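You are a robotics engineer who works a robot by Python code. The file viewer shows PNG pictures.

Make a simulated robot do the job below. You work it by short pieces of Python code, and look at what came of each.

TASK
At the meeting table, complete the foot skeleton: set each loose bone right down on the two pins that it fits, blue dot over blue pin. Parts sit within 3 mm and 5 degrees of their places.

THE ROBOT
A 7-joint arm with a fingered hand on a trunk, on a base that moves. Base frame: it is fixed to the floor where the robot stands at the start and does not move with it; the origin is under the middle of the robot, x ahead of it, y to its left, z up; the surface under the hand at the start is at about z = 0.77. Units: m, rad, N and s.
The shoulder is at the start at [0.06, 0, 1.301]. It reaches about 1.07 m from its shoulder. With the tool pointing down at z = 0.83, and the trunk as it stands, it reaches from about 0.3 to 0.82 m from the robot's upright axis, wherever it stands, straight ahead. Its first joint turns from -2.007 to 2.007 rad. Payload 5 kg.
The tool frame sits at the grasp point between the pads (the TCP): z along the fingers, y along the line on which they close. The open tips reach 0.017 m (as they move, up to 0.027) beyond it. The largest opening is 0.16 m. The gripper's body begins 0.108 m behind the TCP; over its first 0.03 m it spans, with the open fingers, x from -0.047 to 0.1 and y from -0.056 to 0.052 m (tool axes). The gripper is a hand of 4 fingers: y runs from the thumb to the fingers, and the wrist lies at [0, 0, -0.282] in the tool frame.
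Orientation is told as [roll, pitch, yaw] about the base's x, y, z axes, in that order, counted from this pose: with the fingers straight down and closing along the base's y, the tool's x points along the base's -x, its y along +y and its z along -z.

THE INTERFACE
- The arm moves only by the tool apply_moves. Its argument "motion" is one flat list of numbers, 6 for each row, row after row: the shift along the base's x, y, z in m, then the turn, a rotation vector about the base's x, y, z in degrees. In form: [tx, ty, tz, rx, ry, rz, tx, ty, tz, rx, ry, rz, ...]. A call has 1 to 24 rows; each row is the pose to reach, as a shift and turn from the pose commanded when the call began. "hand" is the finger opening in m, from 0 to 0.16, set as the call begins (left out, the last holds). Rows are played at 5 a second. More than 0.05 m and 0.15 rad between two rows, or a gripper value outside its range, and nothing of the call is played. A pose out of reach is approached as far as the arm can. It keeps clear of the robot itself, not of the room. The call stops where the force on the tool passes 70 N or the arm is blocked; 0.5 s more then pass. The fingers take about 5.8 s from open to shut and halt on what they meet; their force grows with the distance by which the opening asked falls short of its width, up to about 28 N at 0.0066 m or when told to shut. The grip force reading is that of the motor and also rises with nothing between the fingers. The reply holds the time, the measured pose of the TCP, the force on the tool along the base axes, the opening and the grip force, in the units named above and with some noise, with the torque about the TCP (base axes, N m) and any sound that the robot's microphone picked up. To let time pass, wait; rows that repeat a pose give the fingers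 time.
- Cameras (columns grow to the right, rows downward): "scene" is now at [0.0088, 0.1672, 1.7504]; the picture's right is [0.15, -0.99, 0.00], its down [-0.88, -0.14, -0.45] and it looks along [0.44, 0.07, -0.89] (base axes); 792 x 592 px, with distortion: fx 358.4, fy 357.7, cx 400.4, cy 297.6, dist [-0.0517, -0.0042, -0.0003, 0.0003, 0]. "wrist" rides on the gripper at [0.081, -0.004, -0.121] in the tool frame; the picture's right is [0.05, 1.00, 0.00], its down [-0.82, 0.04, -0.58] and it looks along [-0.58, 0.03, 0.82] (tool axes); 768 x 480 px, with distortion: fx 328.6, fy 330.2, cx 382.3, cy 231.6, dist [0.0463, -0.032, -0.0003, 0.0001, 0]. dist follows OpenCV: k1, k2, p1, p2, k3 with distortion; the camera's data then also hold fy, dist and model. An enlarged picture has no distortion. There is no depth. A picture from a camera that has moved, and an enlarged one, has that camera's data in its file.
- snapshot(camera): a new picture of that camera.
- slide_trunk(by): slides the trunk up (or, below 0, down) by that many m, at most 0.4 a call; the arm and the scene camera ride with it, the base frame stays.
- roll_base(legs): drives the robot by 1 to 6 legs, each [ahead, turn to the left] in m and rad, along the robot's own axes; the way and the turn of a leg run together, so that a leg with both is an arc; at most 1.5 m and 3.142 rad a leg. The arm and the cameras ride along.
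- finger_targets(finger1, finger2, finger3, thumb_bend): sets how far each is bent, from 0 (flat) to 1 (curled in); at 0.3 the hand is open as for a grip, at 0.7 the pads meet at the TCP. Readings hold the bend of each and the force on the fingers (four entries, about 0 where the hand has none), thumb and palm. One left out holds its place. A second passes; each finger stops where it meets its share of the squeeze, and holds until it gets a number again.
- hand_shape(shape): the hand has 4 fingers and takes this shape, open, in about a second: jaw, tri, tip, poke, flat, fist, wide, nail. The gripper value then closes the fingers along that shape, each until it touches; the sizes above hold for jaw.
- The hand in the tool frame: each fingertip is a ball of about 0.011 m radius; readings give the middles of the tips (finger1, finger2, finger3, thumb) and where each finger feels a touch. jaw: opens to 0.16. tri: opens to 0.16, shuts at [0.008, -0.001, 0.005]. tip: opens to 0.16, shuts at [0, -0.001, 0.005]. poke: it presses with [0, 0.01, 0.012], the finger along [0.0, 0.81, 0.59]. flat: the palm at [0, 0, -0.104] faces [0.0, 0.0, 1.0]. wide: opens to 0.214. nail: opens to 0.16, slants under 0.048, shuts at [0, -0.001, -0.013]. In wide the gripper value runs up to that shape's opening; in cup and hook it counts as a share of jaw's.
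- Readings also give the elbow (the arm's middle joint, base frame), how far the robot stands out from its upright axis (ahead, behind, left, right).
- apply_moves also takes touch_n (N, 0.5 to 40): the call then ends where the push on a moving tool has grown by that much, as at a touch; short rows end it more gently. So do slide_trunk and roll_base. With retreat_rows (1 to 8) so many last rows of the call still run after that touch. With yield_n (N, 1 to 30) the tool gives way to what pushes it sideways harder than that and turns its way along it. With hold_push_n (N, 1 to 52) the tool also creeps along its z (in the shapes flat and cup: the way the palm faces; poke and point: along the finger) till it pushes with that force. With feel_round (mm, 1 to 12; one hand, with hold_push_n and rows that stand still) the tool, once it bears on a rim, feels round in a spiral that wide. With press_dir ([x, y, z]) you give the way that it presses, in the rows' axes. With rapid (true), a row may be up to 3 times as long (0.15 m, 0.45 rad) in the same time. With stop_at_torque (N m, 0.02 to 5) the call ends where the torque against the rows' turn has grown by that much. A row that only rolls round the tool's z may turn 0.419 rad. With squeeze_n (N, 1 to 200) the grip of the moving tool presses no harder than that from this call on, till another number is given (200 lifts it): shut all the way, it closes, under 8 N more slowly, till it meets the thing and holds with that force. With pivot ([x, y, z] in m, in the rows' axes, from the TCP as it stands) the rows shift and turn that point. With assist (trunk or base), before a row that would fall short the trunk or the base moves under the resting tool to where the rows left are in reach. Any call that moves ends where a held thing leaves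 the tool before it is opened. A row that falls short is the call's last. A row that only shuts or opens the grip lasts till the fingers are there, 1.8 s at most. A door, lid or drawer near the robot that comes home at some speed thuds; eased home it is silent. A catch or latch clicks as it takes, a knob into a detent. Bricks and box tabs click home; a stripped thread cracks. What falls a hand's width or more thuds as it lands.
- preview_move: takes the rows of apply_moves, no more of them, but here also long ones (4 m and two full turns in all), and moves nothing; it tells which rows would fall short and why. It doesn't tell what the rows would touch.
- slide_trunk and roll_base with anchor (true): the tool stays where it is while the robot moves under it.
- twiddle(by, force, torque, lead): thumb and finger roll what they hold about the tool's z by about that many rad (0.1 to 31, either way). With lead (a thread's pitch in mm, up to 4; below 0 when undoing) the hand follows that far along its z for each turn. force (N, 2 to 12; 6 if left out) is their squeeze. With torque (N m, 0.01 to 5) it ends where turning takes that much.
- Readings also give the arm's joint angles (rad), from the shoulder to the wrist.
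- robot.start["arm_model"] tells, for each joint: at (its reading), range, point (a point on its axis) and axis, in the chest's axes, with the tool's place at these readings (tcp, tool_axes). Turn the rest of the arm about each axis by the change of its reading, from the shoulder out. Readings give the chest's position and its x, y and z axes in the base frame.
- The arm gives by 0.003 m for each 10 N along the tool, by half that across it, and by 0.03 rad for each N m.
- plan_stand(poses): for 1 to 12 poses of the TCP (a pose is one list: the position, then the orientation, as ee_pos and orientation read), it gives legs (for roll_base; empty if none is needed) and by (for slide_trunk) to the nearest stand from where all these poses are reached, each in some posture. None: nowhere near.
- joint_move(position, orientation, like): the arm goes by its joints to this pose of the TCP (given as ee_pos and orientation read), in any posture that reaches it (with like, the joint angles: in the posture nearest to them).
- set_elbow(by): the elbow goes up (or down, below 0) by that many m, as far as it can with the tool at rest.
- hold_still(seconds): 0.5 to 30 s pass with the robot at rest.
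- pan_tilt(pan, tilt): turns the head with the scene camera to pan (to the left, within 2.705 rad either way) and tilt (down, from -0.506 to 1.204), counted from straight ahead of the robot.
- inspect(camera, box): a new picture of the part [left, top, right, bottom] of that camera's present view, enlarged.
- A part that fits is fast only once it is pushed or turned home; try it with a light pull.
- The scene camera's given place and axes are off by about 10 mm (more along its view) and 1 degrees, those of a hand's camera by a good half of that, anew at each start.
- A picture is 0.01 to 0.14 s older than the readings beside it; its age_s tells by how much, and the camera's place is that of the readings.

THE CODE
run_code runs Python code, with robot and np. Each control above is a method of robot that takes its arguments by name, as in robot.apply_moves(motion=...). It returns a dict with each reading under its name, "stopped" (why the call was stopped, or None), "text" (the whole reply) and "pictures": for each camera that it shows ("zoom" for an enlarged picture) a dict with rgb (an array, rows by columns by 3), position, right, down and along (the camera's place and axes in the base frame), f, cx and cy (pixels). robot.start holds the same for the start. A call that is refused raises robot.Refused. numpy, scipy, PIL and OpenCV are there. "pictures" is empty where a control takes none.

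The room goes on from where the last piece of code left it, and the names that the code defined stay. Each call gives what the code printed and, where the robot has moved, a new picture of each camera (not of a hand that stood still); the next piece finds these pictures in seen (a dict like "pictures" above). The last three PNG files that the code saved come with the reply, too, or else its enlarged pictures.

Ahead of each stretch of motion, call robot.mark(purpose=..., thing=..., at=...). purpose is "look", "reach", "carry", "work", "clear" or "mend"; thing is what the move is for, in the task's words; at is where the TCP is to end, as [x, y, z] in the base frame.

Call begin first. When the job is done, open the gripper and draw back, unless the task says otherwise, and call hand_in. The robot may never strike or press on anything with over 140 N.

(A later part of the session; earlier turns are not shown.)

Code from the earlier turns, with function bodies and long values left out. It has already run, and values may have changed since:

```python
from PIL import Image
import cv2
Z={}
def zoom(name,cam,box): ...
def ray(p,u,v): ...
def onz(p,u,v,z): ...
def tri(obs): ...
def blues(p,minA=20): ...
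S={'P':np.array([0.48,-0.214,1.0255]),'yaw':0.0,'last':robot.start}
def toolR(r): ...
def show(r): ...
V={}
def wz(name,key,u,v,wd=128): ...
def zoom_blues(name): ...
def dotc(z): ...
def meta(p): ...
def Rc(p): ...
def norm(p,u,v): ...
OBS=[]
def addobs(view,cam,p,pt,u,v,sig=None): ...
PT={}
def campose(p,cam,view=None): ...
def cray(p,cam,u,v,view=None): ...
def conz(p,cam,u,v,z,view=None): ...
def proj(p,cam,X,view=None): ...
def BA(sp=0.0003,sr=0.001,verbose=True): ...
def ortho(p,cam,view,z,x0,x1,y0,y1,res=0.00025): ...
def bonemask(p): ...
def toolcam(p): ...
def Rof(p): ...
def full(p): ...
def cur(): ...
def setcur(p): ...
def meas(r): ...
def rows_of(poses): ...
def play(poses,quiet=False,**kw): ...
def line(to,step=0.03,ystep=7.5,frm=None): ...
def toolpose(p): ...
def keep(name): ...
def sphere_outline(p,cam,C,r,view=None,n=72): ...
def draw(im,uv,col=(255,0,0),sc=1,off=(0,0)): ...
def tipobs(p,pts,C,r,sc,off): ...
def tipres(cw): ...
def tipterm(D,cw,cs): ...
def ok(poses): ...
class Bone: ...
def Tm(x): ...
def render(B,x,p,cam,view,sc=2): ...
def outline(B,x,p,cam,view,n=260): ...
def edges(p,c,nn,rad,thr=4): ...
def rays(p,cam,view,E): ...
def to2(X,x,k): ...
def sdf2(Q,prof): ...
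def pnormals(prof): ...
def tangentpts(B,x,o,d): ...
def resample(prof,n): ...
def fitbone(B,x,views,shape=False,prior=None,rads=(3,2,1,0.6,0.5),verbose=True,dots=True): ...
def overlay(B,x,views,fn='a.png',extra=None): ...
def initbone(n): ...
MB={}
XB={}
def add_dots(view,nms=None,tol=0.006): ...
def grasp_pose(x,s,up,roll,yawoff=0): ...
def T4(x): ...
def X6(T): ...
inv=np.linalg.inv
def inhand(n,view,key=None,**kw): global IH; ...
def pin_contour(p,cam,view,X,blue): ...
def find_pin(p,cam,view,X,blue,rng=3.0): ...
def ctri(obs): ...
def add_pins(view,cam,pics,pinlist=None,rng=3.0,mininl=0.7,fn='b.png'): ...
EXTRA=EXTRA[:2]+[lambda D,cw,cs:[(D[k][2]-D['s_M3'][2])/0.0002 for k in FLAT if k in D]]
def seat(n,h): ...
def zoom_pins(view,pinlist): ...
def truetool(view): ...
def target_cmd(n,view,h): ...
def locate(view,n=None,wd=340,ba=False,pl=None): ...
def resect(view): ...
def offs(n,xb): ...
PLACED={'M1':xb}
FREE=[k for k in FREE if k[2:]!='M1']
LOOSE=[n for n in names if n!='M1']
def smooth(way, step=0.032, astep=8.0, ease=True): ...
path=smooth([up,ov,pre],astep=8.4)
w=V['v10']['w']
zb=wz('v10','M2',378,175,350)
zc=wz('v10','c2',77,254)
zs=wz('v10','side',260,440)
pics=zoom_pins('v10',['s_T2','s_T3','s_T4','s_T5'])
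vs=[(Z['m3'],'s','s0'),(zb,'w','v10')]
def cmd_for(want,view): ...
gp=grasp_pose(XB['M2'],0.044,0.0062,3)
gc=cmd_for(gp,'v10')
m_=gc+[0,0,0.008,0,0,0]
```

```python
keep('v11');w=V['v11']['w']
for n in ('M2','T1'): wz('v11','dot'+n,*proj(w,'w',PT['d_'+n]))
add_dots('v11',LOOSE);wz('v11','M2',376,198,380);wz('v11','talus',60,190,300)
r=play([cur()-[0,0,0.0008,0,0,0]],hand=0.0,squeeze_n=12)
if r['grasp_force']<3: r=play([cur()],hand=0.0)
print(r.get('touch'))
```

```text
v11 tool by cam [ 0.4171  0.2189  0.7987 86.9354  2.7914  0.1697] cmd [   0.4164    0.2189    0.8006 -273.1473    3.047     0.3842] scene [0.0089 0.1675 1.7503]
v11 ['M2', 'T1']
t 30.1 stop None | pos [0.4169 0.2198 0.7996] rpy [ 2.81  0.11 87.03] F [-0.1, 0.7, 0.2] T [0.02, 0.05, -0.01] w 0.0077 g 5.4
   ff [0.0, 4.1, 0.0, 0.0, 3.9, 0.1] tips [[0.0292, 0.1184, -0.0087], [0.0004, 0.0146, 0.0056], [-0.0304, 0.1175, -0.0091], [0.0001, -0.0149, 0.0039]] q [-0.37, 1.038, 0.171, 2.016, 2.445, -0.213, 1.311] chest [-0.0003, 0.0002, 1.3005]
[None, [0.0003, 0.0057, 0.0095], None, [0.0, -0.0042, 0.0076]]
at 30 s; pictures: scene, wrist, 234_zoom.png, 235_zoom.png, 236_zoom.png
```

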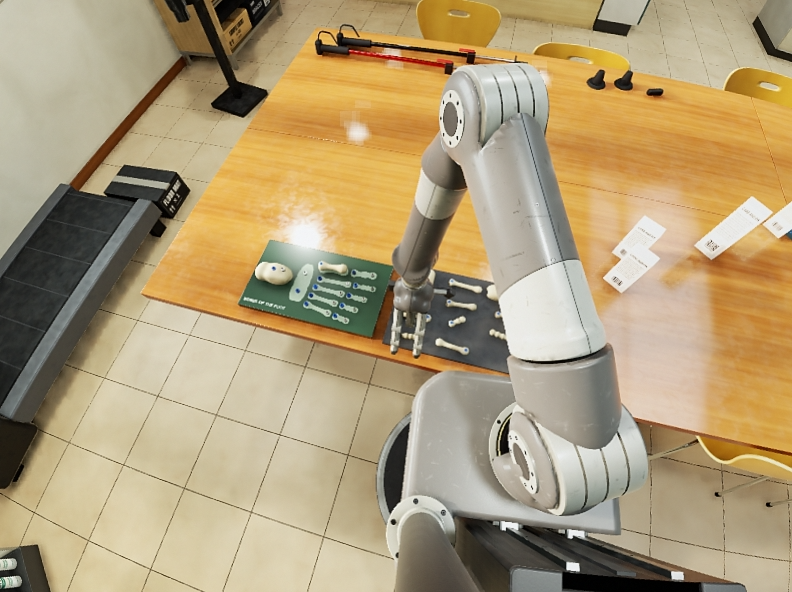

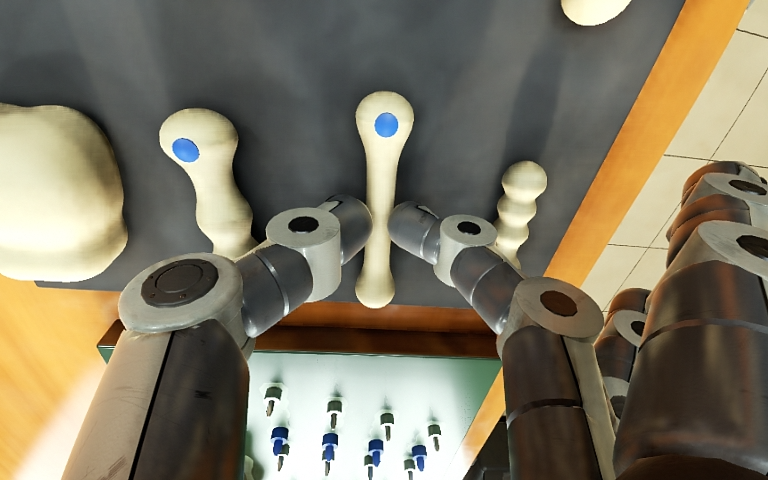

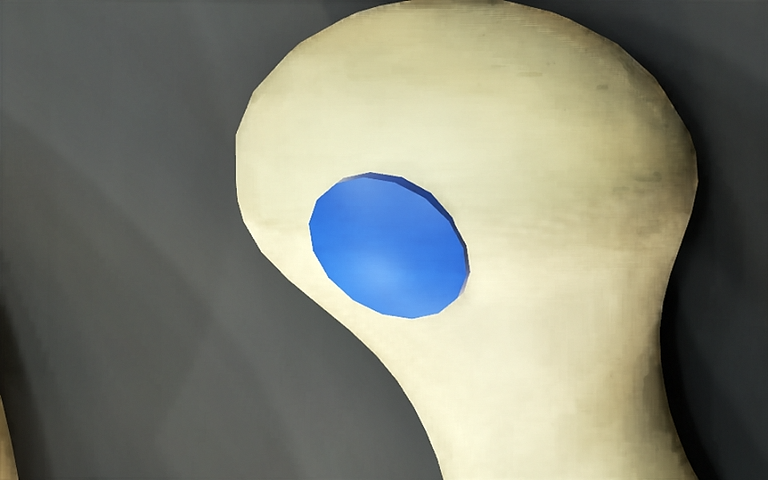

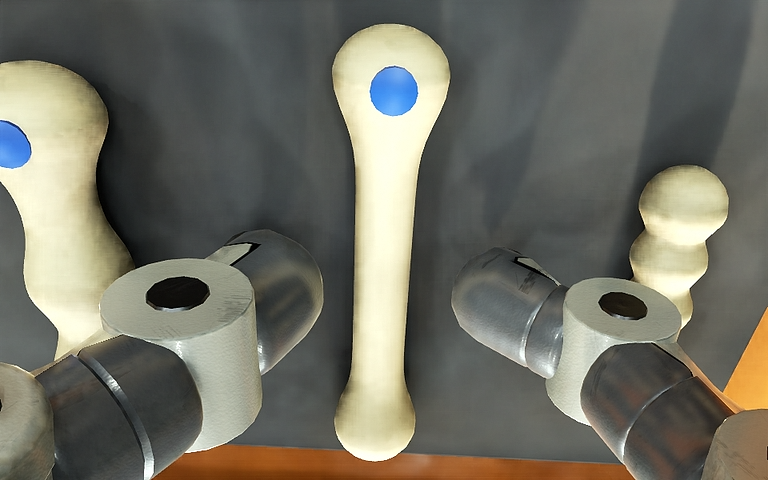

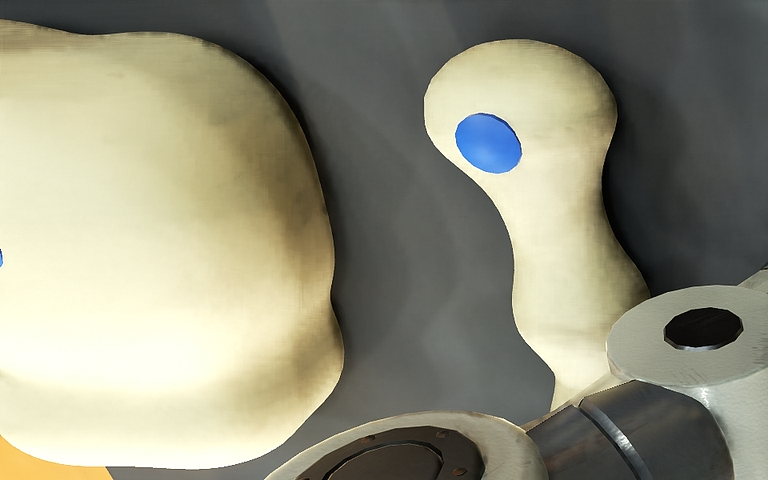

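```python
BA(0.0004,0.0012,False)
vs=[(Z['m3'],'s','s0'),(V['v10']['z']['M2'],'w','v10'),(V['v11']['z']['M2'],'w','v11')]
XB['M2']=fitbone(MB['M2'],XB['M2'],vs,shape=True,prior=[0.01,0.01,0.01,10,0.3,0.3],rads=(0.8,0.5))
ZMAT=0.7805;HS={'M1':0.0104,'M2':XB['M2'][2]-ZMAT}
keep('v12');wz('v12','M2',376,198,380);IH=inv(truetool('v12'))@T4(XB['M2']);inhand('M2','v12')
def carry_path(n,lift=0.05,clear=0.017,over=0.03):
    hv=X6(T4(seat(n,HS[n]+clear))@inv(IH));c=cur();dy=hv[3]-c[3]
    up=c+[0,0,lift,0.04*dy,0,0];up[2]=max(up[2],hv[2]+over*0.7);ov=hv+[0,0,over,-0.04*dy,0,0]
    path=smooth([up,ov,hv],step=0.03,astep=8.5);print(len(path),'rows; hover',hv,'IH',X6(IH));return path
def run(path,**kw):
    ok(path[:24] if len(path)<=24 else path[::-1][::2][::-1])
    if len(path)>24:
        k=len(path)-24;r=play(path[:max(k,3)],quiet=True,**kw);assert not r['stopped'],r['stopped'];path=path[max(k,3):]
    r=play(path,**kw)
    if 'out of reach' in r['text']: print(r['text']);setcur(meas(r))
    return r
path=carry_path('M2');LOOSE.remove('M2')
assert abs(path[-1][4]-3)<4 and abs(path[-1][5])<3
robot.mark(purpose='carry',thing='second metatarsal bone',at=(path[-1][:3]-[0,0,0.017]).tolist())
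r=run(path)
```

```text
chi2 103.1 dof 167
w [ 1.9204 -0.8414  5.4459 14.3297  1.0358 -0.4225] +- [0.2405 0.3679 0.5288 0.8666 0.8744 0.7335]
s [-13.3933   1.834   14.6833 -10.1761  -8.5786  27.1858] +- [2.1655 2.6834 0.918  2.78   2.3023 1.3779]
pose [ 0.4154  0.1748  0.788  86.8818  0.003  -0.0149] sd [0.03 0.09 0.12 0.03 0.25 0.13] k 0.967 hd 10.08 mad 0.044 n 780 dots 3 ends -8.7 98.0
v12 tool by cam [ 0.4167  0.2191  0.7982 86.9591  2.7679  0.1633] cmd [   0.4164    0.2189    0.7998 -273.1473    3.047     0.3842] scene [0.0088 0.1675 1.7503]
pose [-0.0441  0.0003 -0.0108 -0.0177 -2.9356 -0.2688] sd [0.13 0.05 0.41 0.06 0.73 0.22] k 0.967 hd 10.08 mad 0.025 n 236 dots 1 ends -8.7 98.0
24 rows; hover [  0.4948   0.4676   0.8334 -95.0233   2.9357   0.2676] IH [-0.0441  0.0003 -0.0108 -0.0177 -2.9356 -0.2688]
t 35.4 stop None | pos [0.4959 0.4677 0.8322] rpy [  2.92  -0.11 -95.05] F [0.6, -0.1, 0.1] T [-0.01, 0.06, -0.01] w 0.0071 g 4.9
   ff [0.1, 3.9, 0.1, 0.0, 3.7, 0.0] tips [[0.0303, 0.1104, -0.0049], [0.0004, 0.0146, 0.0056], [-0.0299, 0.1097, -0.0043], [0.0001, -0.0149, 0.0039]] q [-0.274, 1.47, 0.951, 1.353, 2.103, -1.176, -1.183] chest [-0.0003, 0.0, 1.3005]
at 35 s; pictures: scene, wrist, a.png
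```

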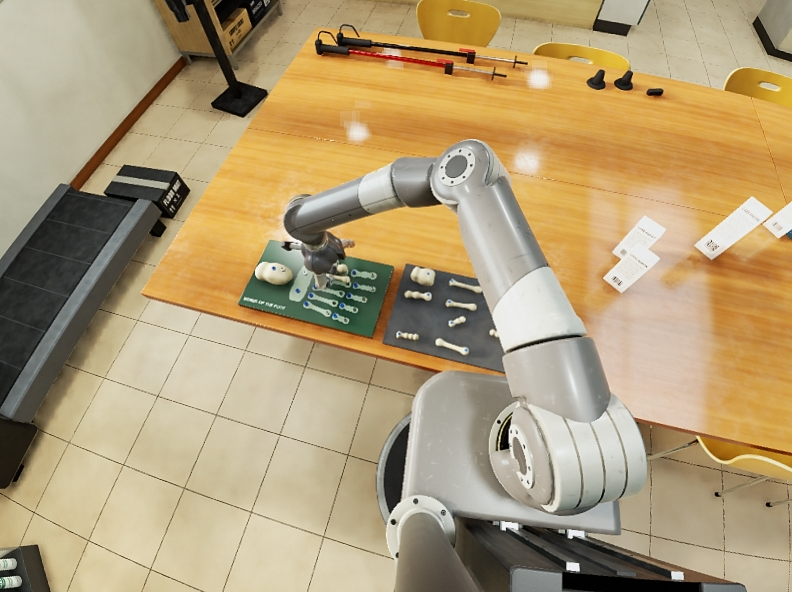

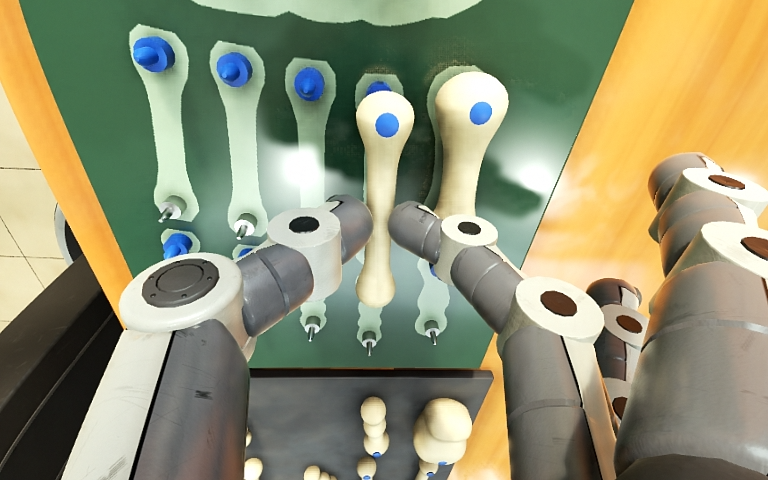

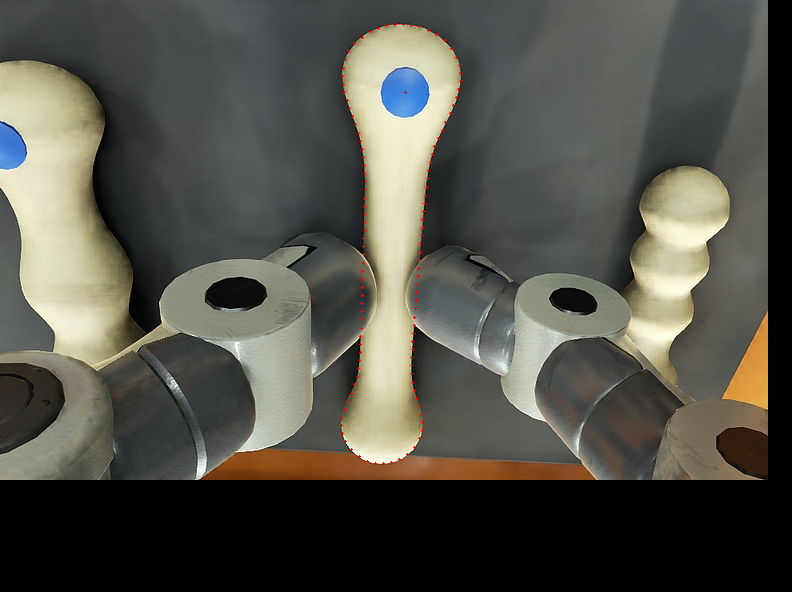

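```python
def locate(view,n=None,wd=380,ba=True,pl=None,cv=198):
    keep(view);pl=pl or [k for k in FREE if k[2:]!=n];pics=zoom_pins(view,pl)
    if pl: add_pins(view,'w',pics,pl,rng=2.5,fn=None)
    for m in PLACED:
        k='p_'+m
        if k not in PT: PT[k]=PT['b_'+m]+[0,0,HS[m]+MB[m].hd]
        for z in zoom_pins(view,[k]):
            o,R=campose(z,'w');uv=proj(z,'w',PT[k]);a=np.linspace(0,2*np.pi,40)
            A0=cv2.contourArea(proj(z,'w',PT[k]+0.004*np.c_[np.cos(a),np.sin(a),0*a]).astype(np.float32));px=z['f']/np.linalg.norm(PT[k]-o)/1000
            for u,v,A in dotc(z):
                if np.hypot(u-uv[0],v-uv[1])<3*px:
                    print('  ',k,'area ratio',round(A/A0,2))
                    if 0.95<A/A0<1.4: addobs(view,'w',z,k,u,v,0.001)
    if n: wz(view,n,376,cv,wd)
    if ba: BA(0.0005,0.0014,False)
    else: resect(view)
EXTRA=EXTRA[:3]+[lambda D,cw,cs:np.concatenate([[0.]]+[(D['p_'+m]-D['b_'+m]-[0,0,HS[m]+MB[m].hd])/[0.0004,0.0004,0.001] for m in PLACED if 'p_'+m in D])]
def check(n,view):
    inhand(n,view);xb=X6(truetool(view)@IH);T=offs(n,xb);return xb,T
def insert(n,view,end=-0.0005,touch=2.5):
    t1=target_cmd(n,view,HS[n]+0.013);t2=target_cmd(n,view,HS[n]+end);print('to',t2)
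    assert np.linalg.norm(t1[:2]-cur()[:2])<0.005 and np.abs(t1[3:]-cur()[3:]).max()<4
    r=play([t1]+line(t2,0.002,frm=t1),touch_n=touch)
    if r['stopped']: t2[2]=r['ee_pos'][2];setcur(t2)
    return r
locate('v13','M2');xb,T=check('M2','v13');r=insert('M2','v13')
```

```text
v13 tool by cam [  0.4967   0.4681   0.8327 -95.1291   2.9508  -0.0709] cmd [  0.4948   0.4676   0.8334 -95.0233   2.9357   0.2676] scene [0.0089 0.1672 1.7503]
v13 {'b_M3': (0.85, -0.0), 'b_M4': (1.0, -0.01), 's_M4': (0.85, 0.01), 'b_M5': (0.79, -0.0), 's_M5': (0.75, 0.03), 's_T1': (0.85, 0.01), 's_T2': (0.88, 0.01), 's_T3': (0.85, 0.01)}
   p_M1 area ratio 1.17
chi2 100.4 dof 186
w [ 1.967  -0.9053  5.5206 14.2067  0.6968 -0.045 ] +- [0.2618 0.3718 0.5454 0.9262 0.9493 0.8178]
s [-12.701    1.9744  14.3007  -9.9376  -9.2603  27.5197] +- [2.2015 2.6635 1.0191 2.8347 2.416  1.5822]
pose [-0.0442  0.0005 -0.0107 -0.0432 -3.5102 -0.0844] sd [0.13 0.05 0.42 0.06 0.73 0.23] k 0.967 hd 10.08 mad 0.039 n 232 dots 1 ends -8.7 98.0
M2 over collars (along,across,up) blue [ 0.68  0.92 22.97] steel [ 0.68  0.6  23.22] yaw,roll,pitch [-0.21 -0.58 -0.16]
to [  0.494    0.4683   0.8174 -94.8128   3.5175   0.4302]
t 37.4 stop None | pos [0.4953 0.4676 0.8165] rpy [  3.32   0.   -94.6 ] F [0.1, 0.1, 0.1] T [0.0, 0.0, 0.02] w 0.0071 g 5.4
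   ff [0.1, 4.1, 0.0, 0.0, 4.1, 0.0] tips [[0.0303, 0.1104, -0.0049], [0.0004, 0.0146, 0.0056], [-0.0299, 0.1097, -0.0043], [0.0001, -0.0149, 0.0039]] q [-0.284, 1.492, 0.937, 1.339, 2.073, -1.154, -1.189] chest [-0.0003, 0.0003, 1.3005]
at 37 s; pictures: scene, wrist, a.png
```

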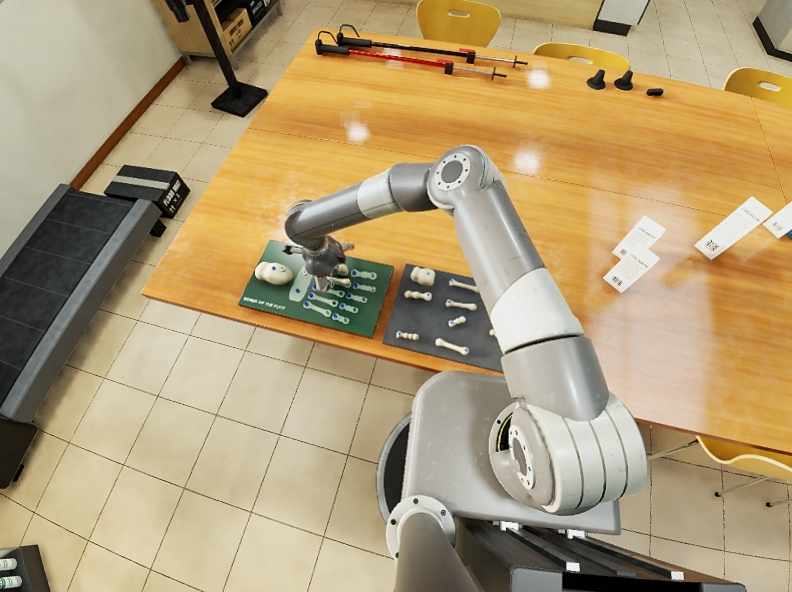

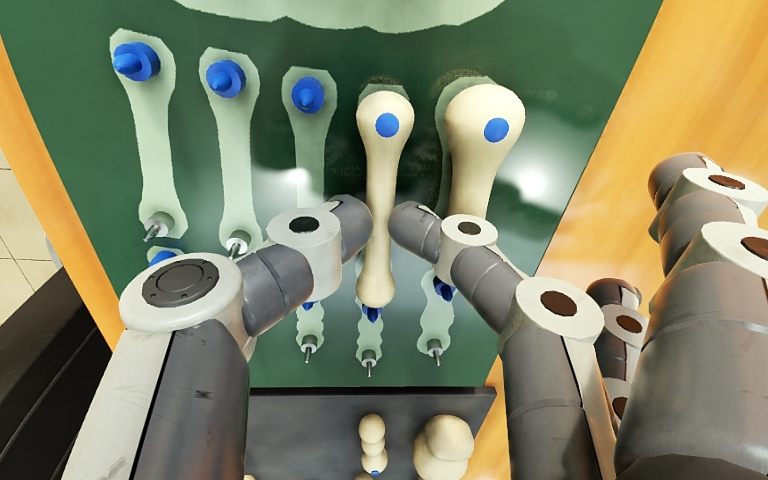

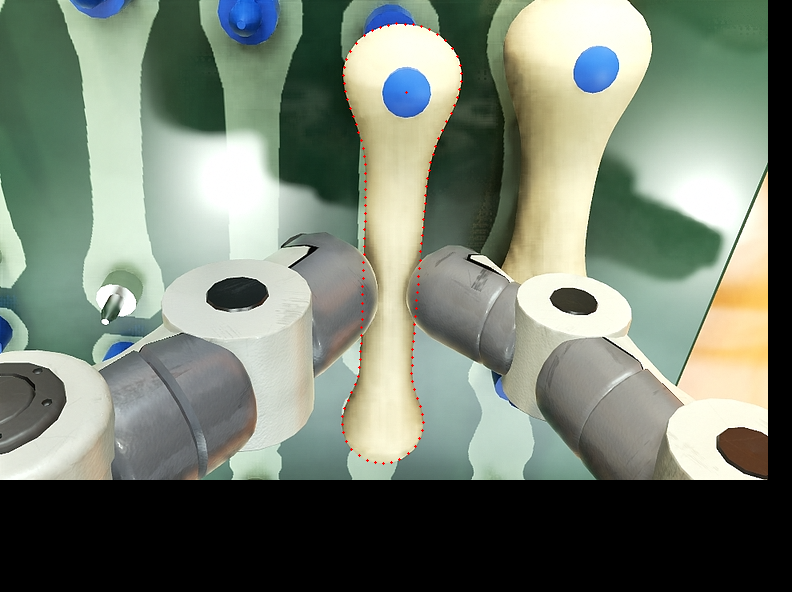

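```python
locate('v14','M2',ba=False);xb,T=check('M2','v14');print(HS)
```

```text
v14 tool by cam [  0.495    0.4683   0.8174 -94.701    3.3974  -0.007 ] cmd [  0.494    0.4683   0.8174 -94.8128   3.5175   0.4302] scene [0.0088 0.1677 1.7503]
v14 {'b_M3': (0.94, -0.08), 'b_M4': (0.94, -0.09), 's_M4': (0.81, -0.03), 'b_M5': (0.85, -0.11), 's_T1': (0.85, -0.01), 's_T2': (0.88, -0.02), 's_T3': (0.88, -0.02)}
   p_M1 area ratio 1.14
resect [-0.33  0.1   0.08 -0.01  0.45  0.84] res [0.4 0.7 0.2 0.2 0.2 0.3 0.5 0.5]
pose [-0.0442  0.0005 -0.0107 -0.0491 -3.6381 -0.0316] sd [0.14 0.05 0.43 0.06 0.73 0.23] k 0.967 hd 10.08 mad 0.042 n 230 dots 1 ends -8.7 98.0
M2 over collars (along,across,up) blue [-0.59 -0.47  8.56] steel [-0.59  0.09  8.61] yaw,roll,pitch [ 0.37 -0.27 -0.04]
{'M1': 0.0104, 'M2': np.float64(0.0075284561320391186)}
at 37 s; pictures: a.png
```

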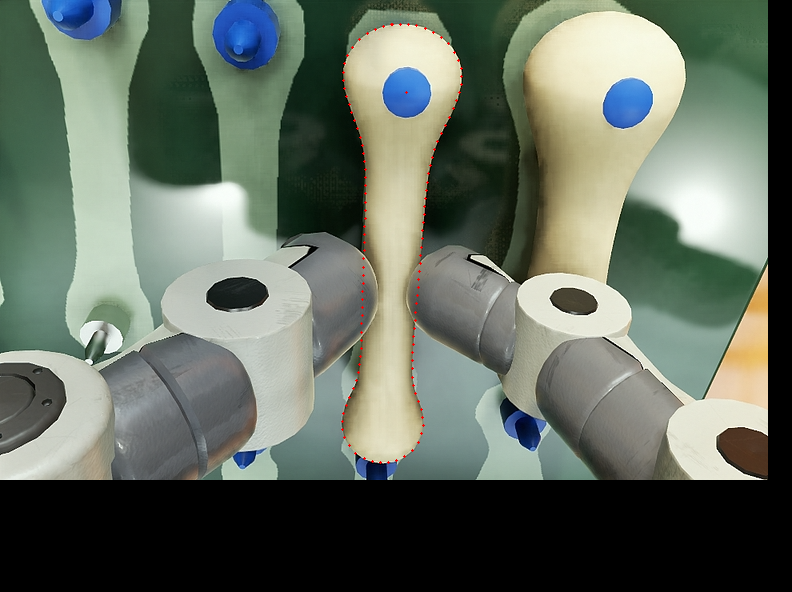

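```python
robot.mark(purpose='clear',thing='second metatarsal bone',at=cur()[:3].tolist())
r=play([cur()],hand=0.017)
```

```text
t 38.6 stop None | pos [0.4932 0.4677 0.8161] rpy [  3.38   0.   -94.65] F [-1.9, -0.6, 0.5] T [-0.01, 0.0, -0.03] w 0.0164 g 0.1
   ff [0.0, 1.9, 0.0, 0.0, 0.0, 0.0] tips [[0.0303, 0.1104, -0.0049], [0.0002, 0.0181, 0.005], [-0.0299, 0.1097, -0.0043], [0.0, -0.0188, 0.0039]] q [-0.286, 1.491, 0.937, 1.34, 2.073, -1.154, -1.185] chest [-0.0005, 0.0002, 1.3005]
at 39 s; pictures: scene, wrist
```

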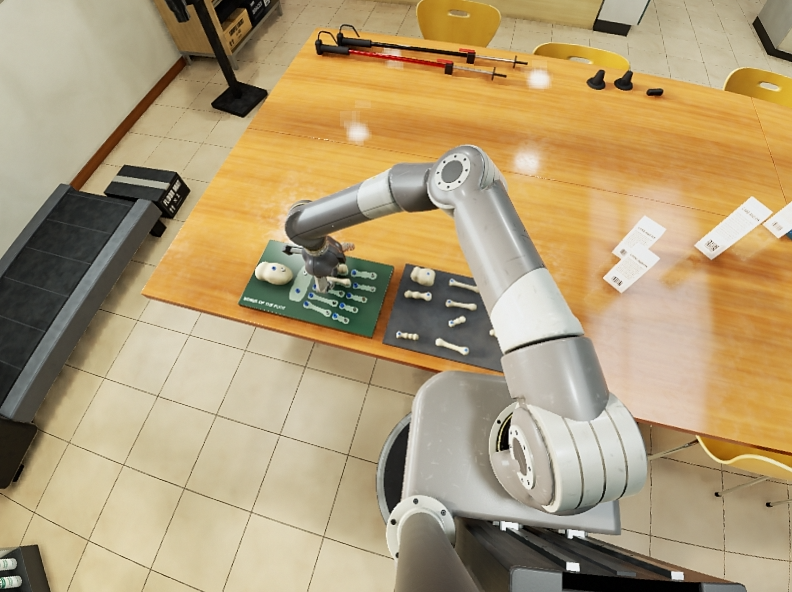

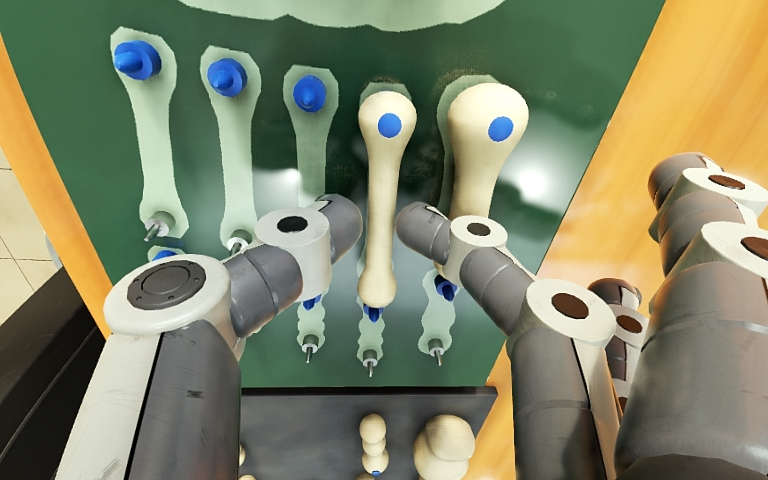

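```python
locate('v15','M2',ba=False);xb,T=check('M2','v15')
```

```text
v15 tool by cam [  0.4933   0.4674   0.8171 -94.631    3.385   -0.0537] cmd [  0.494    0.4683   0.8174 -94.8128   3.5175   0.4302] scene [0.0085 0.1675 1.7503]
v15 {'b_M3': (0.96, -0.08), 'b_M4': (0.98, -0.08), 'b_M5': (0.85, -0.11), 's_M5': (0.71, -0.04), 's_T1': (0.85, -0.02), 's_T2': (0.88, -0.02), 's_T3': (0.88, -0.02)}
   p_M1 area ratio 1.12
resect [ 0.4   0.53 -0.2  -0.35 -0.49  0.09] res [1.7 0.4 0.5 0.1 0.6 0.2 0.4 3.4]
pose [-0.0442  0.0013 -0.0108 -0.0471 -3.6069 -0.0224] sd [0.13 0.05 0.43 0.06 0.73 0.23] k 0.967 hd 10.08 mad 0.040 n 260 dots 1 ends -8.7 98.0
M2 over collars (along,across,up) blue [ 0.02 -0.48  7.99] steel [0.02 0.13 8.13] yaw,roll,pitch [ 0.4  -0.19 -0.09]
at 39 s; pictures: a.png
```

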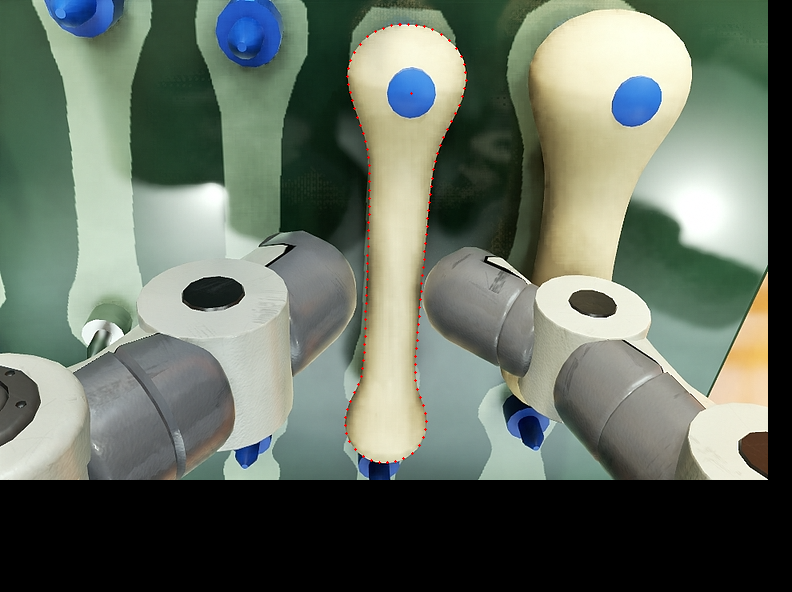

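```python
print(r.get('touch'))
ZMAT=0.780;HS['M2']=0.008
def done(n,xb):
    global FREE
    PLACED[n]=xb;FREE=[k for k in FREE if k[2:]!=n]
done('M2',xb)
OBS[:]=[o for o in OBS if not(o[2]=='p_M1' and o[0]!='v15')]
SV={'M3':['m1','m2'],'M4':['m3'],'M5':['m1','m2'],'T1':['m1'],'T2':['m4'],'T3':['m3'],'T4':['m2'],'T5':['m3']}
for n in SV:
    MB[n],x=initbone(n);print(n,end=' ');XB[n]=fitbone(MB[n],x,[(Z[k],'s','s0') for k in SV[n]],shape=True,prior=[0.01,0.01,0.0005,10,0.3,0.3],rads=(2,1,0.6,0.5))
G=np.array([0,-0.0005,0.005])
def gpose(n,s,roll,yawoff=0,gap=0.0006):
    gp=grasp_pose(XB[n],s,0.005,roll,yawoff);zmin=ZMAT+0.017+0.026*np.sin(np.radians(roll))+gap
    gp[2]=zmin;return gp
def reach_path(gp,lift=0.05,pre=0.028,over=0.03):
    c=cur();p=gp+[0,0,pre,0,0,0];dy=p[3]-c[3]
    path=smooth([c+[0,0,lift,0.04*dy,0,0],p+[0,0,over,-0.04*dy,0,0],p],step=0.032,astep=8.5);print(len(path),'rows to',p);return path
gp=gpose('M3',0.041,3);path=reach_path(gp,over=0.04)
robot.mark(purpose='reach',thing='third metatarsal bone',at=gp[:3].tolist())
r=run(path,hand=0.026)
```

```text
[None, [-0.0005, 0.0351, 0.0054], None, None]
M3 pose [   0.5385    0.116     0.7875 -100.1767   -0.0002    0.0042] sd [0.27 0.13 0.48 0.17 0.3  0.3 ] k 1.019 hd 10.32 mad 0.021 n 469 dots 1 ends -8.8 91.9
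M4 pose [ 0.329   0.0629  0.7874 76.8166  0.      0.0016] sd [0.18 0.14 0.5  0.12 0.3  0.3 ] k 1.007 hd 10.39 mad 0.017 n 260 dots 1 ends -8.9 86.0
M5 pose [  0.4686   0.1191   0.7874 -93.0833   0.0001   0.0027] sd [0.24 0.13 0.49 0.16 0.3  0.3 ] k 1.000 hd 10.40 mad 0.029 n 470 dots 1 ends -8.9 81.0
T1 pose [ 0.4823  0.1817  0.7892 89.8128 -0.     -0.0028] sd [0.25 0.13 0.5  0.17 0.3  0.3 ] k 0.999 hd 12.43 mad 0.020 n 260 dots 1 ends -10.4 69.8
T2 pose [ 0.3786 -0.0602  0.7864 72.8401 -0.0002 -0.002 ] sd [0.2  0.18 0.49 0.17 0.3  0.3 ] k 1.038 hd 9.26 mad 0.026 n 260 dots 1 ends -8.2 61.1
T3 pose [  0.3541   0.2498   0.7867 -91.1539  -0.0008  -0.0049] sd [0.19 0.13 0.49 0.15 0.3  0.3 ] k 0.988 hd 9.27 mad 0.025 n 260 dots 1 ends -8.1 55.0
T4 pose [  0.4498  -0.0233   0.7865 -87.1299  -0.001    0.0051] sd [0.23 0.17 0.47 0.19 0.3  0.29] k 0.993 hd 9.28 mad 0.033 n 254 dots 1 ends -8.5 49.2
T5 pose [  0.4059   0.1071   0.7865 -59.8314   0.0009   0.0017] sd [0.22 0.14 0.47 0.17 0.3  0.3 ] k 0.984 hd 9.30 mad 0.021 n 260 dots 1 ends -8.4 43.3
17 rows to [   0.5315    0.0756    0.827  -100.1767    3.        0.    ]
t 42.5 stop None | pos [0.5314 0.0746 0.8245] rpy [  2.75  -0.57 -99.87] F [0.1, -0.5, 0.9] T [-0.02, 0.0, -0.02] w 0.0257 g 0.1
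   ff [0.0, 0.0, 0.0, 0.1, 0.0, 0.0] tips [[0.03, 0.1217, -0.013], [0.0005, 0.0238, 0.0069], [-0.0293, 0.1224, -0.0133], [0.0002, -0.0265, 0.0038]] q [0.553, 1.285, 0.829, 1.948, 1.777, -0.922, -1.407] chest [-0.0005, -0.0006, 1.2994]
at 42 s; pictures: scene, wrist
```

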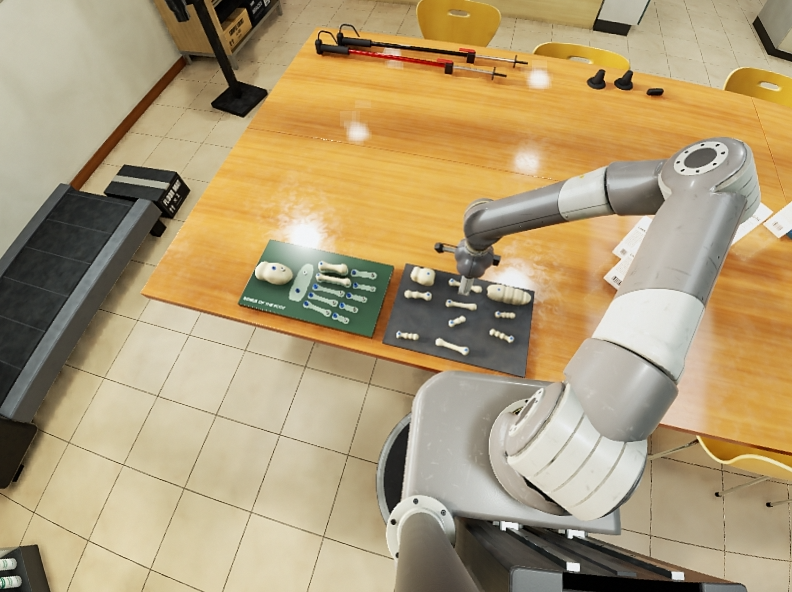

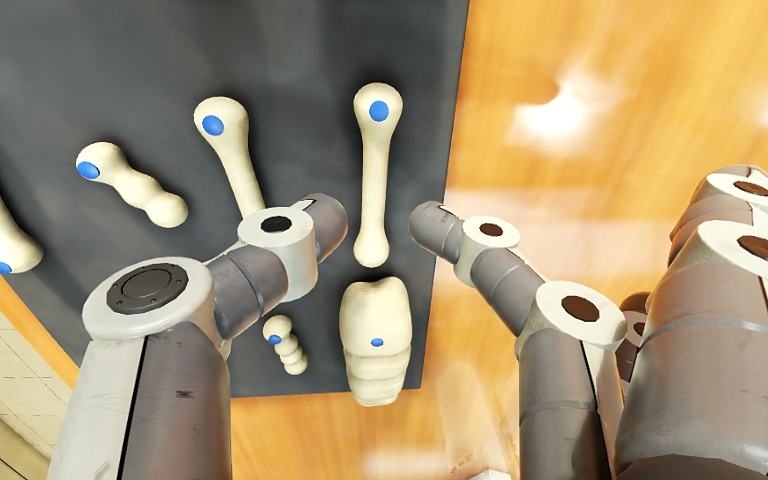

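```python
def bone_box(view,pts,margin=1.25):
    uv=proj(V[view]['w'],'w',pts);c=(uv.max(0)+uv.min(0))/2;e=np.ptp(uv,axis=0);return c[0],c[1],float(np.clip(max(e[0],e[1]*1.6)*margin,128,768))
def bone_pts(n,x):
    t,R=Tm(x);B=MB[n];r_=B.prof[:,1].max();return np.array([[s,y,z] for s in (B.prof[0,0],B.prof[-1,0]) for y in(-r_,r_) for z in(-r_*0.6,r_*0.6)])@R.T+t
def pregrasp(n,view,extra=()):
    keep(view);w=V[view]['w'];o,R=campose(w,'w');a=np.linspace(0,2*np.pi,40);found=[]
    for m in LOOSE:
        for z in zoom_pins(view,['d_'+m]):
            X=PT['d_'+m];uv=proj(z,'w',X);A0=cv2.contourArea(proj(z,'w',X+0.004*np.c_[np.cos(a),np.sin(a),0*a]).astype(np.float32));px=z['f']/np.linalg.norm(X-o)/1000
            for u,v,A in dotc(z):
                if np.hypot(u-uv[0],v-uv[1])<3*px and 0.95<A/A0<1.5: addobs(view,'w',z,'d_'+m,u,v,0.0008);found.append((m,round(A/A0,2)))
    print(found);BA(0.0005,0.0014,False)
    if n not in [f[0] for f in found]: raise RuntimeError('dot not where expected')
    if isinstance(MB.get(n),Bone):
        zb=wz(view,n,*bone_box(view,bone_pts(n,XB[n]),1.1))
        vs=[(Z[k],'s','s0') for k in SV[n]]+[(zb,'w',view)]+list(extra)
        XB[n]=fitbone(MB[n],[*XB[n][:4],0,0],vs,shape=True,prior=[0.01,0.01,0.01,10,0.2,0.2],rads=(1.5,0.8,0.5));overlay(MB[n],XB[n],vs[-2:],'b.png');HS[n]=XB[n][2]-ZMAT;print('HS',HS[n])
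def descend(gp,view):
    gc=cmd_for(gp,view);m_=gc+[0,0,0.008,0,0,0]
    r=play(line(m_,0.01)+line(gc,0.002,frm=m_),touch_n=2.5)
    if r['stopped']: gc[2]=r['ee_pos'][2];setcur(gc)
    return r
def pinch(sq=12):
    r=play([cur()],hand=0.0,squeeze_n=sq)
    if r['grasp_force']<3: r=play([cur()],hand=0.0)
    print(r.get('touch'));return r
pregrasp('M3','v16');wz('v16','mid',376,342,240);wz('v16','T5',132,184,170)
gp=gpose('M3',0.041,3);r=descend(gp,'v16')
if not r['stopped']: r=pinch()
print(r['elbow'])
```

```text
v16 tool by cam [  0.5311   0.0761   0.8259 -99.9142   2.8273  -0.4326] cmd [   0.5315    0.0756    0.827  -100.1767    3.        0.    ] scene [0.009  0.1669 1.7491]
[('M3', np.float64(1.14)), ('mid', np.float64(1.1)), ('M5', np.float64(1.18)), ('T4', np.float64(1.36)), ('T5', np.float64(1.27))]
chi2 110.2 dof 224
w [ 1.9954 -0.8602  5.5846 14.3227  0.8105 -0.0284] +- [0.2495 0.3675 0.5395 0.8868 0.9011 0.7685]
s [-12.7823   2.2148  14.7306  -9.7098  -9.2092  27.5775] +- [2.1306 2.6299 0.9868 2.8088 2.3614 1.5574]
pose [   0.5382    0.1162    0.788  -100.0852   -0.0211    0.1302] sd [0.05 0.09 0.1  0.05 0.19 0.11] k 0.977 hd 10.14 mad 0.033 n 729 dots 2 ends -8.6 92.0
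HS 0.008048366976598942
t 44.8 stop stopped in row 6: the force on the tool changed by as much as was asked; the commanded pose now lies on the row's line, as far along as the tool got | pos [0.5321 0.0757 0.7977] rpy [  2.69  -0.06 -99.87] F [0.2, -0.5, 0.0] T [-0.03, 0.04, -0.01] w 0.0257 g 0.1
   ff [0.0, 0.0, 0.1, 0.0, 0.7, 0.1] tips [[0.03, 0.1217, -0.013], [0.0005, 0.0238, 0.0069], [-0.0293, 0.1224, -0.0133], [0.0002, -0.0265, 0.0038]] q [0.539, 1.335, 0.796, 1.913, 1.726, -0.892, -1.405] chest [-0.0006, -0.0004, 1.2994]
[0.4021, -0.1727, 1.3616]
at 45 s; pictures: scene, wrist, b.png
```

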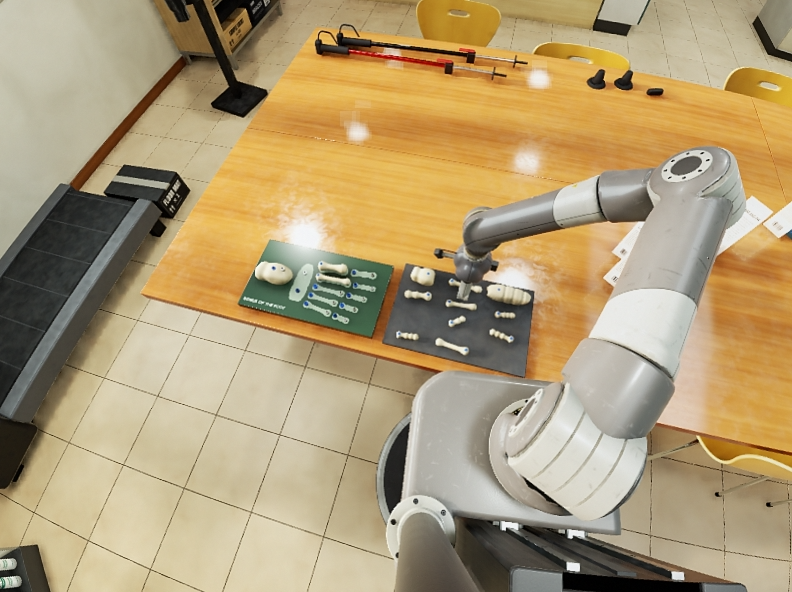

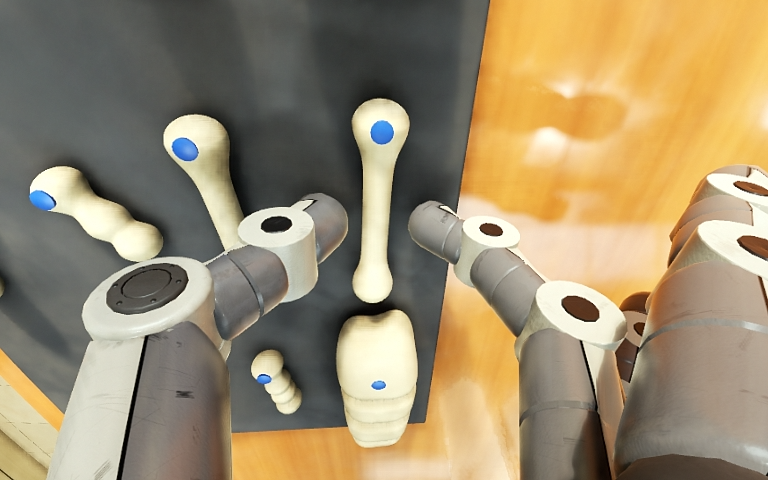

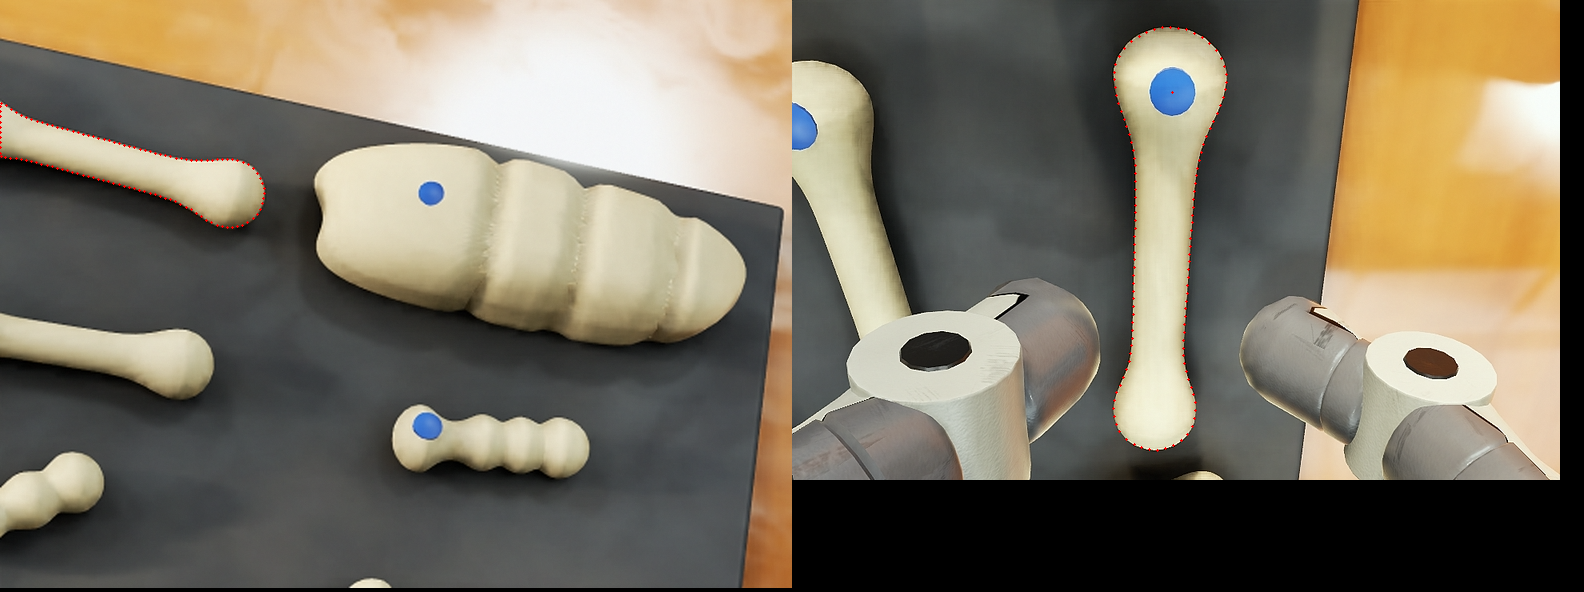

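```python
def pinch(sq=12,dz=0.0):
    r=play([cur()+[0,0,dz,0,0,0]],hand=0.0,squeeze_n=sq)
    if r['grasp_force']<3: r=play([cur()],hand=0.0)
    print(r.get('touch'));return r
r=pinch(dz=0.0007)
```

```text
t 46.5 stop None | pos [0.5314 0.0758 0.7998] rpy [   2.69    0.   -100.44] F [-0.8, 0.1, -0.8] T [0.0, 0.02, -0.02] w 0.0058 g 12.1
   ff [0.1, 9.2, 0.0, 0.0, 9.4, 0.1] tips [[0.0305, 0.1107, -0.0029], [-0.0001, 0.0106, 0.0064], [-0.0303, 0.1105, -0.0031], [0.0004, -0.0164, 0.0042]] q [0.539, 1.332, 0.796, 1.915, 1.728, -0.89, -1.396] chest [-0.0005, -0.0004, 1.2994]
[None, [0.0004, 0.0038, 0.0084], None, [-0.0001, -0.0071, 0.0079]]
at 47 s; pictures: scene, wrist
```

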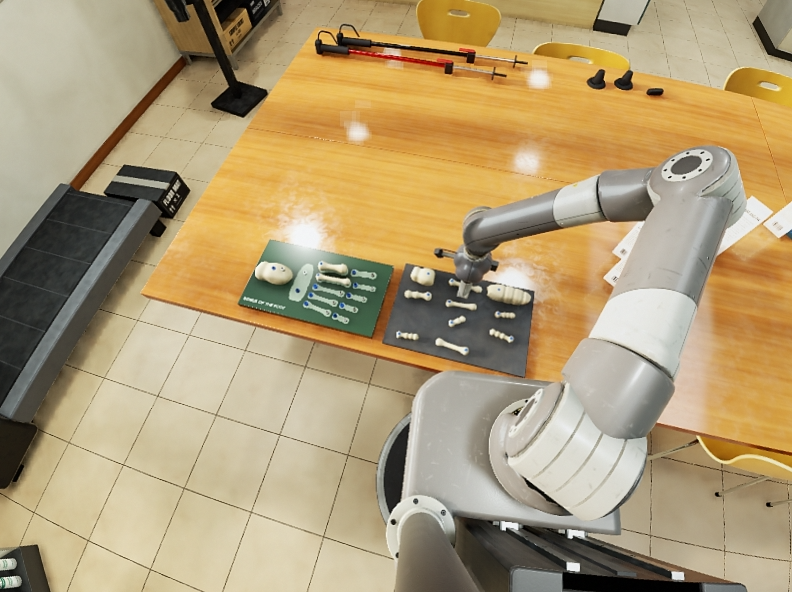

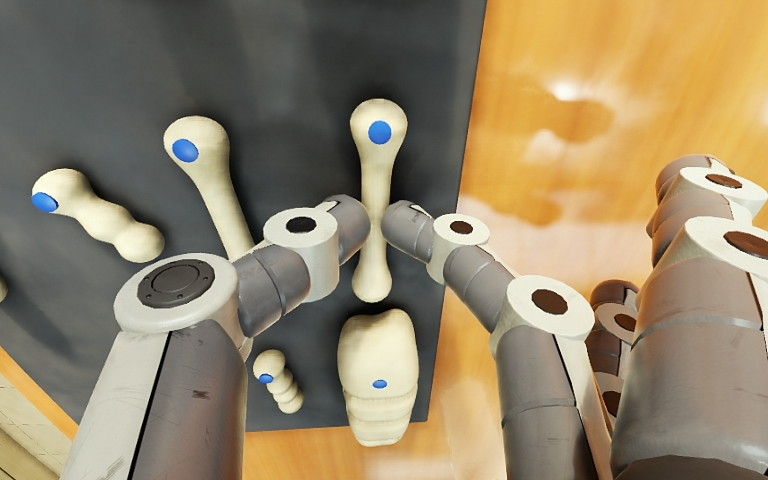

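```python
LABEL={'M3':'third metatarsal bone','M4':'fourth metatarsal bone','M5':'fifth metatarsal bone','T1':'big toe bone','T2':'second toe bone','T3':'third toe bone','T4':'fourth toe bone','T5':'little toe bone','mid':'midfoot bone','talus':'ankle bone'}
BOX={}
def held(n,view):
    global IH
    keep(view);BOX[n]=bone_box(view,bone_pts(n,XB[n]),1.1);wz(view,n,*BOX[n]);IH=inv(truetool(view))@T4(XB[n]);x0=X6(IH);x=inhand(n,view);print('moved in grasp',(x-x0)*[1e3,1e3,1e3,1,1,1])
    ff=S['last']['finger forces'];assert ff[1]>2 and ff[4]>2 and np.abs((x-x0)[3:]).max()<5,'check the grasp'
def carry(n,**kw):
    path=carry_path(n,**kw)
    if n in LOOSE: LOOSE.remove(n)
    robot.mark(purpose='carry',thing=LABEL[n],at=(path[-1][:3]-[0,0,0.017]).tolist());return run(path)
held('M3','v17');r=carry('M3',lift=0.06)
```

```text
v17 tool by cam [   0.5321    0.0763    0.8007 -100.4514    2.8042   -0.0088] cmd [   0.5312    0.076     0.7984 -100.3549    3.119     0.475 ] scene [0.0089 0.1673 1.7491]
pose [-0.0412 -0.0018 -0.0117  0.1002 -2.6586 -0.1518] sd [0.11 0.05 0.34 0.06 0.73 0.2 ] k 0.977 hd 10.14 mad 0.040 n 225 dots 1 ends -8.6 92.0
moved in grasp [-0.7716  0.1309  0.8516 -0.2588  0.1666 -0.3085]
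18 rows; hover [  0.4653   0.4774   0.835  -98.6718   2.6584   0.1563] IH [-0.0412 -0.0018 -0.0117  0.1002 -2.6586 -0.1518]
t 50.7 stop None | pos [0.4659 0.4769 0.8365] rpy [  2.41   0.   -98.55] F [0.2, 0.8, -0.8] T [0.02, -0.01, -0.02] w 0.0058 g 11.9
   ff [0.1, 9.2, 0.0, 0.0, 9.3, 0.0] tips [[0.0298, 0.0966, 0.0038], [-0.0001, 0.0106, 0.0064], [-0.0302, 0.0948, 0.0054], [0.0004, -0.0164, 0.0042]] q [-0.302, 1.438, 0.939, 1.408, 2.112, -1.157, -1.065] chest [-0.0006, -0.0002, 1.2994]
at 51 s; pictures: scene, wrist, a.png
```

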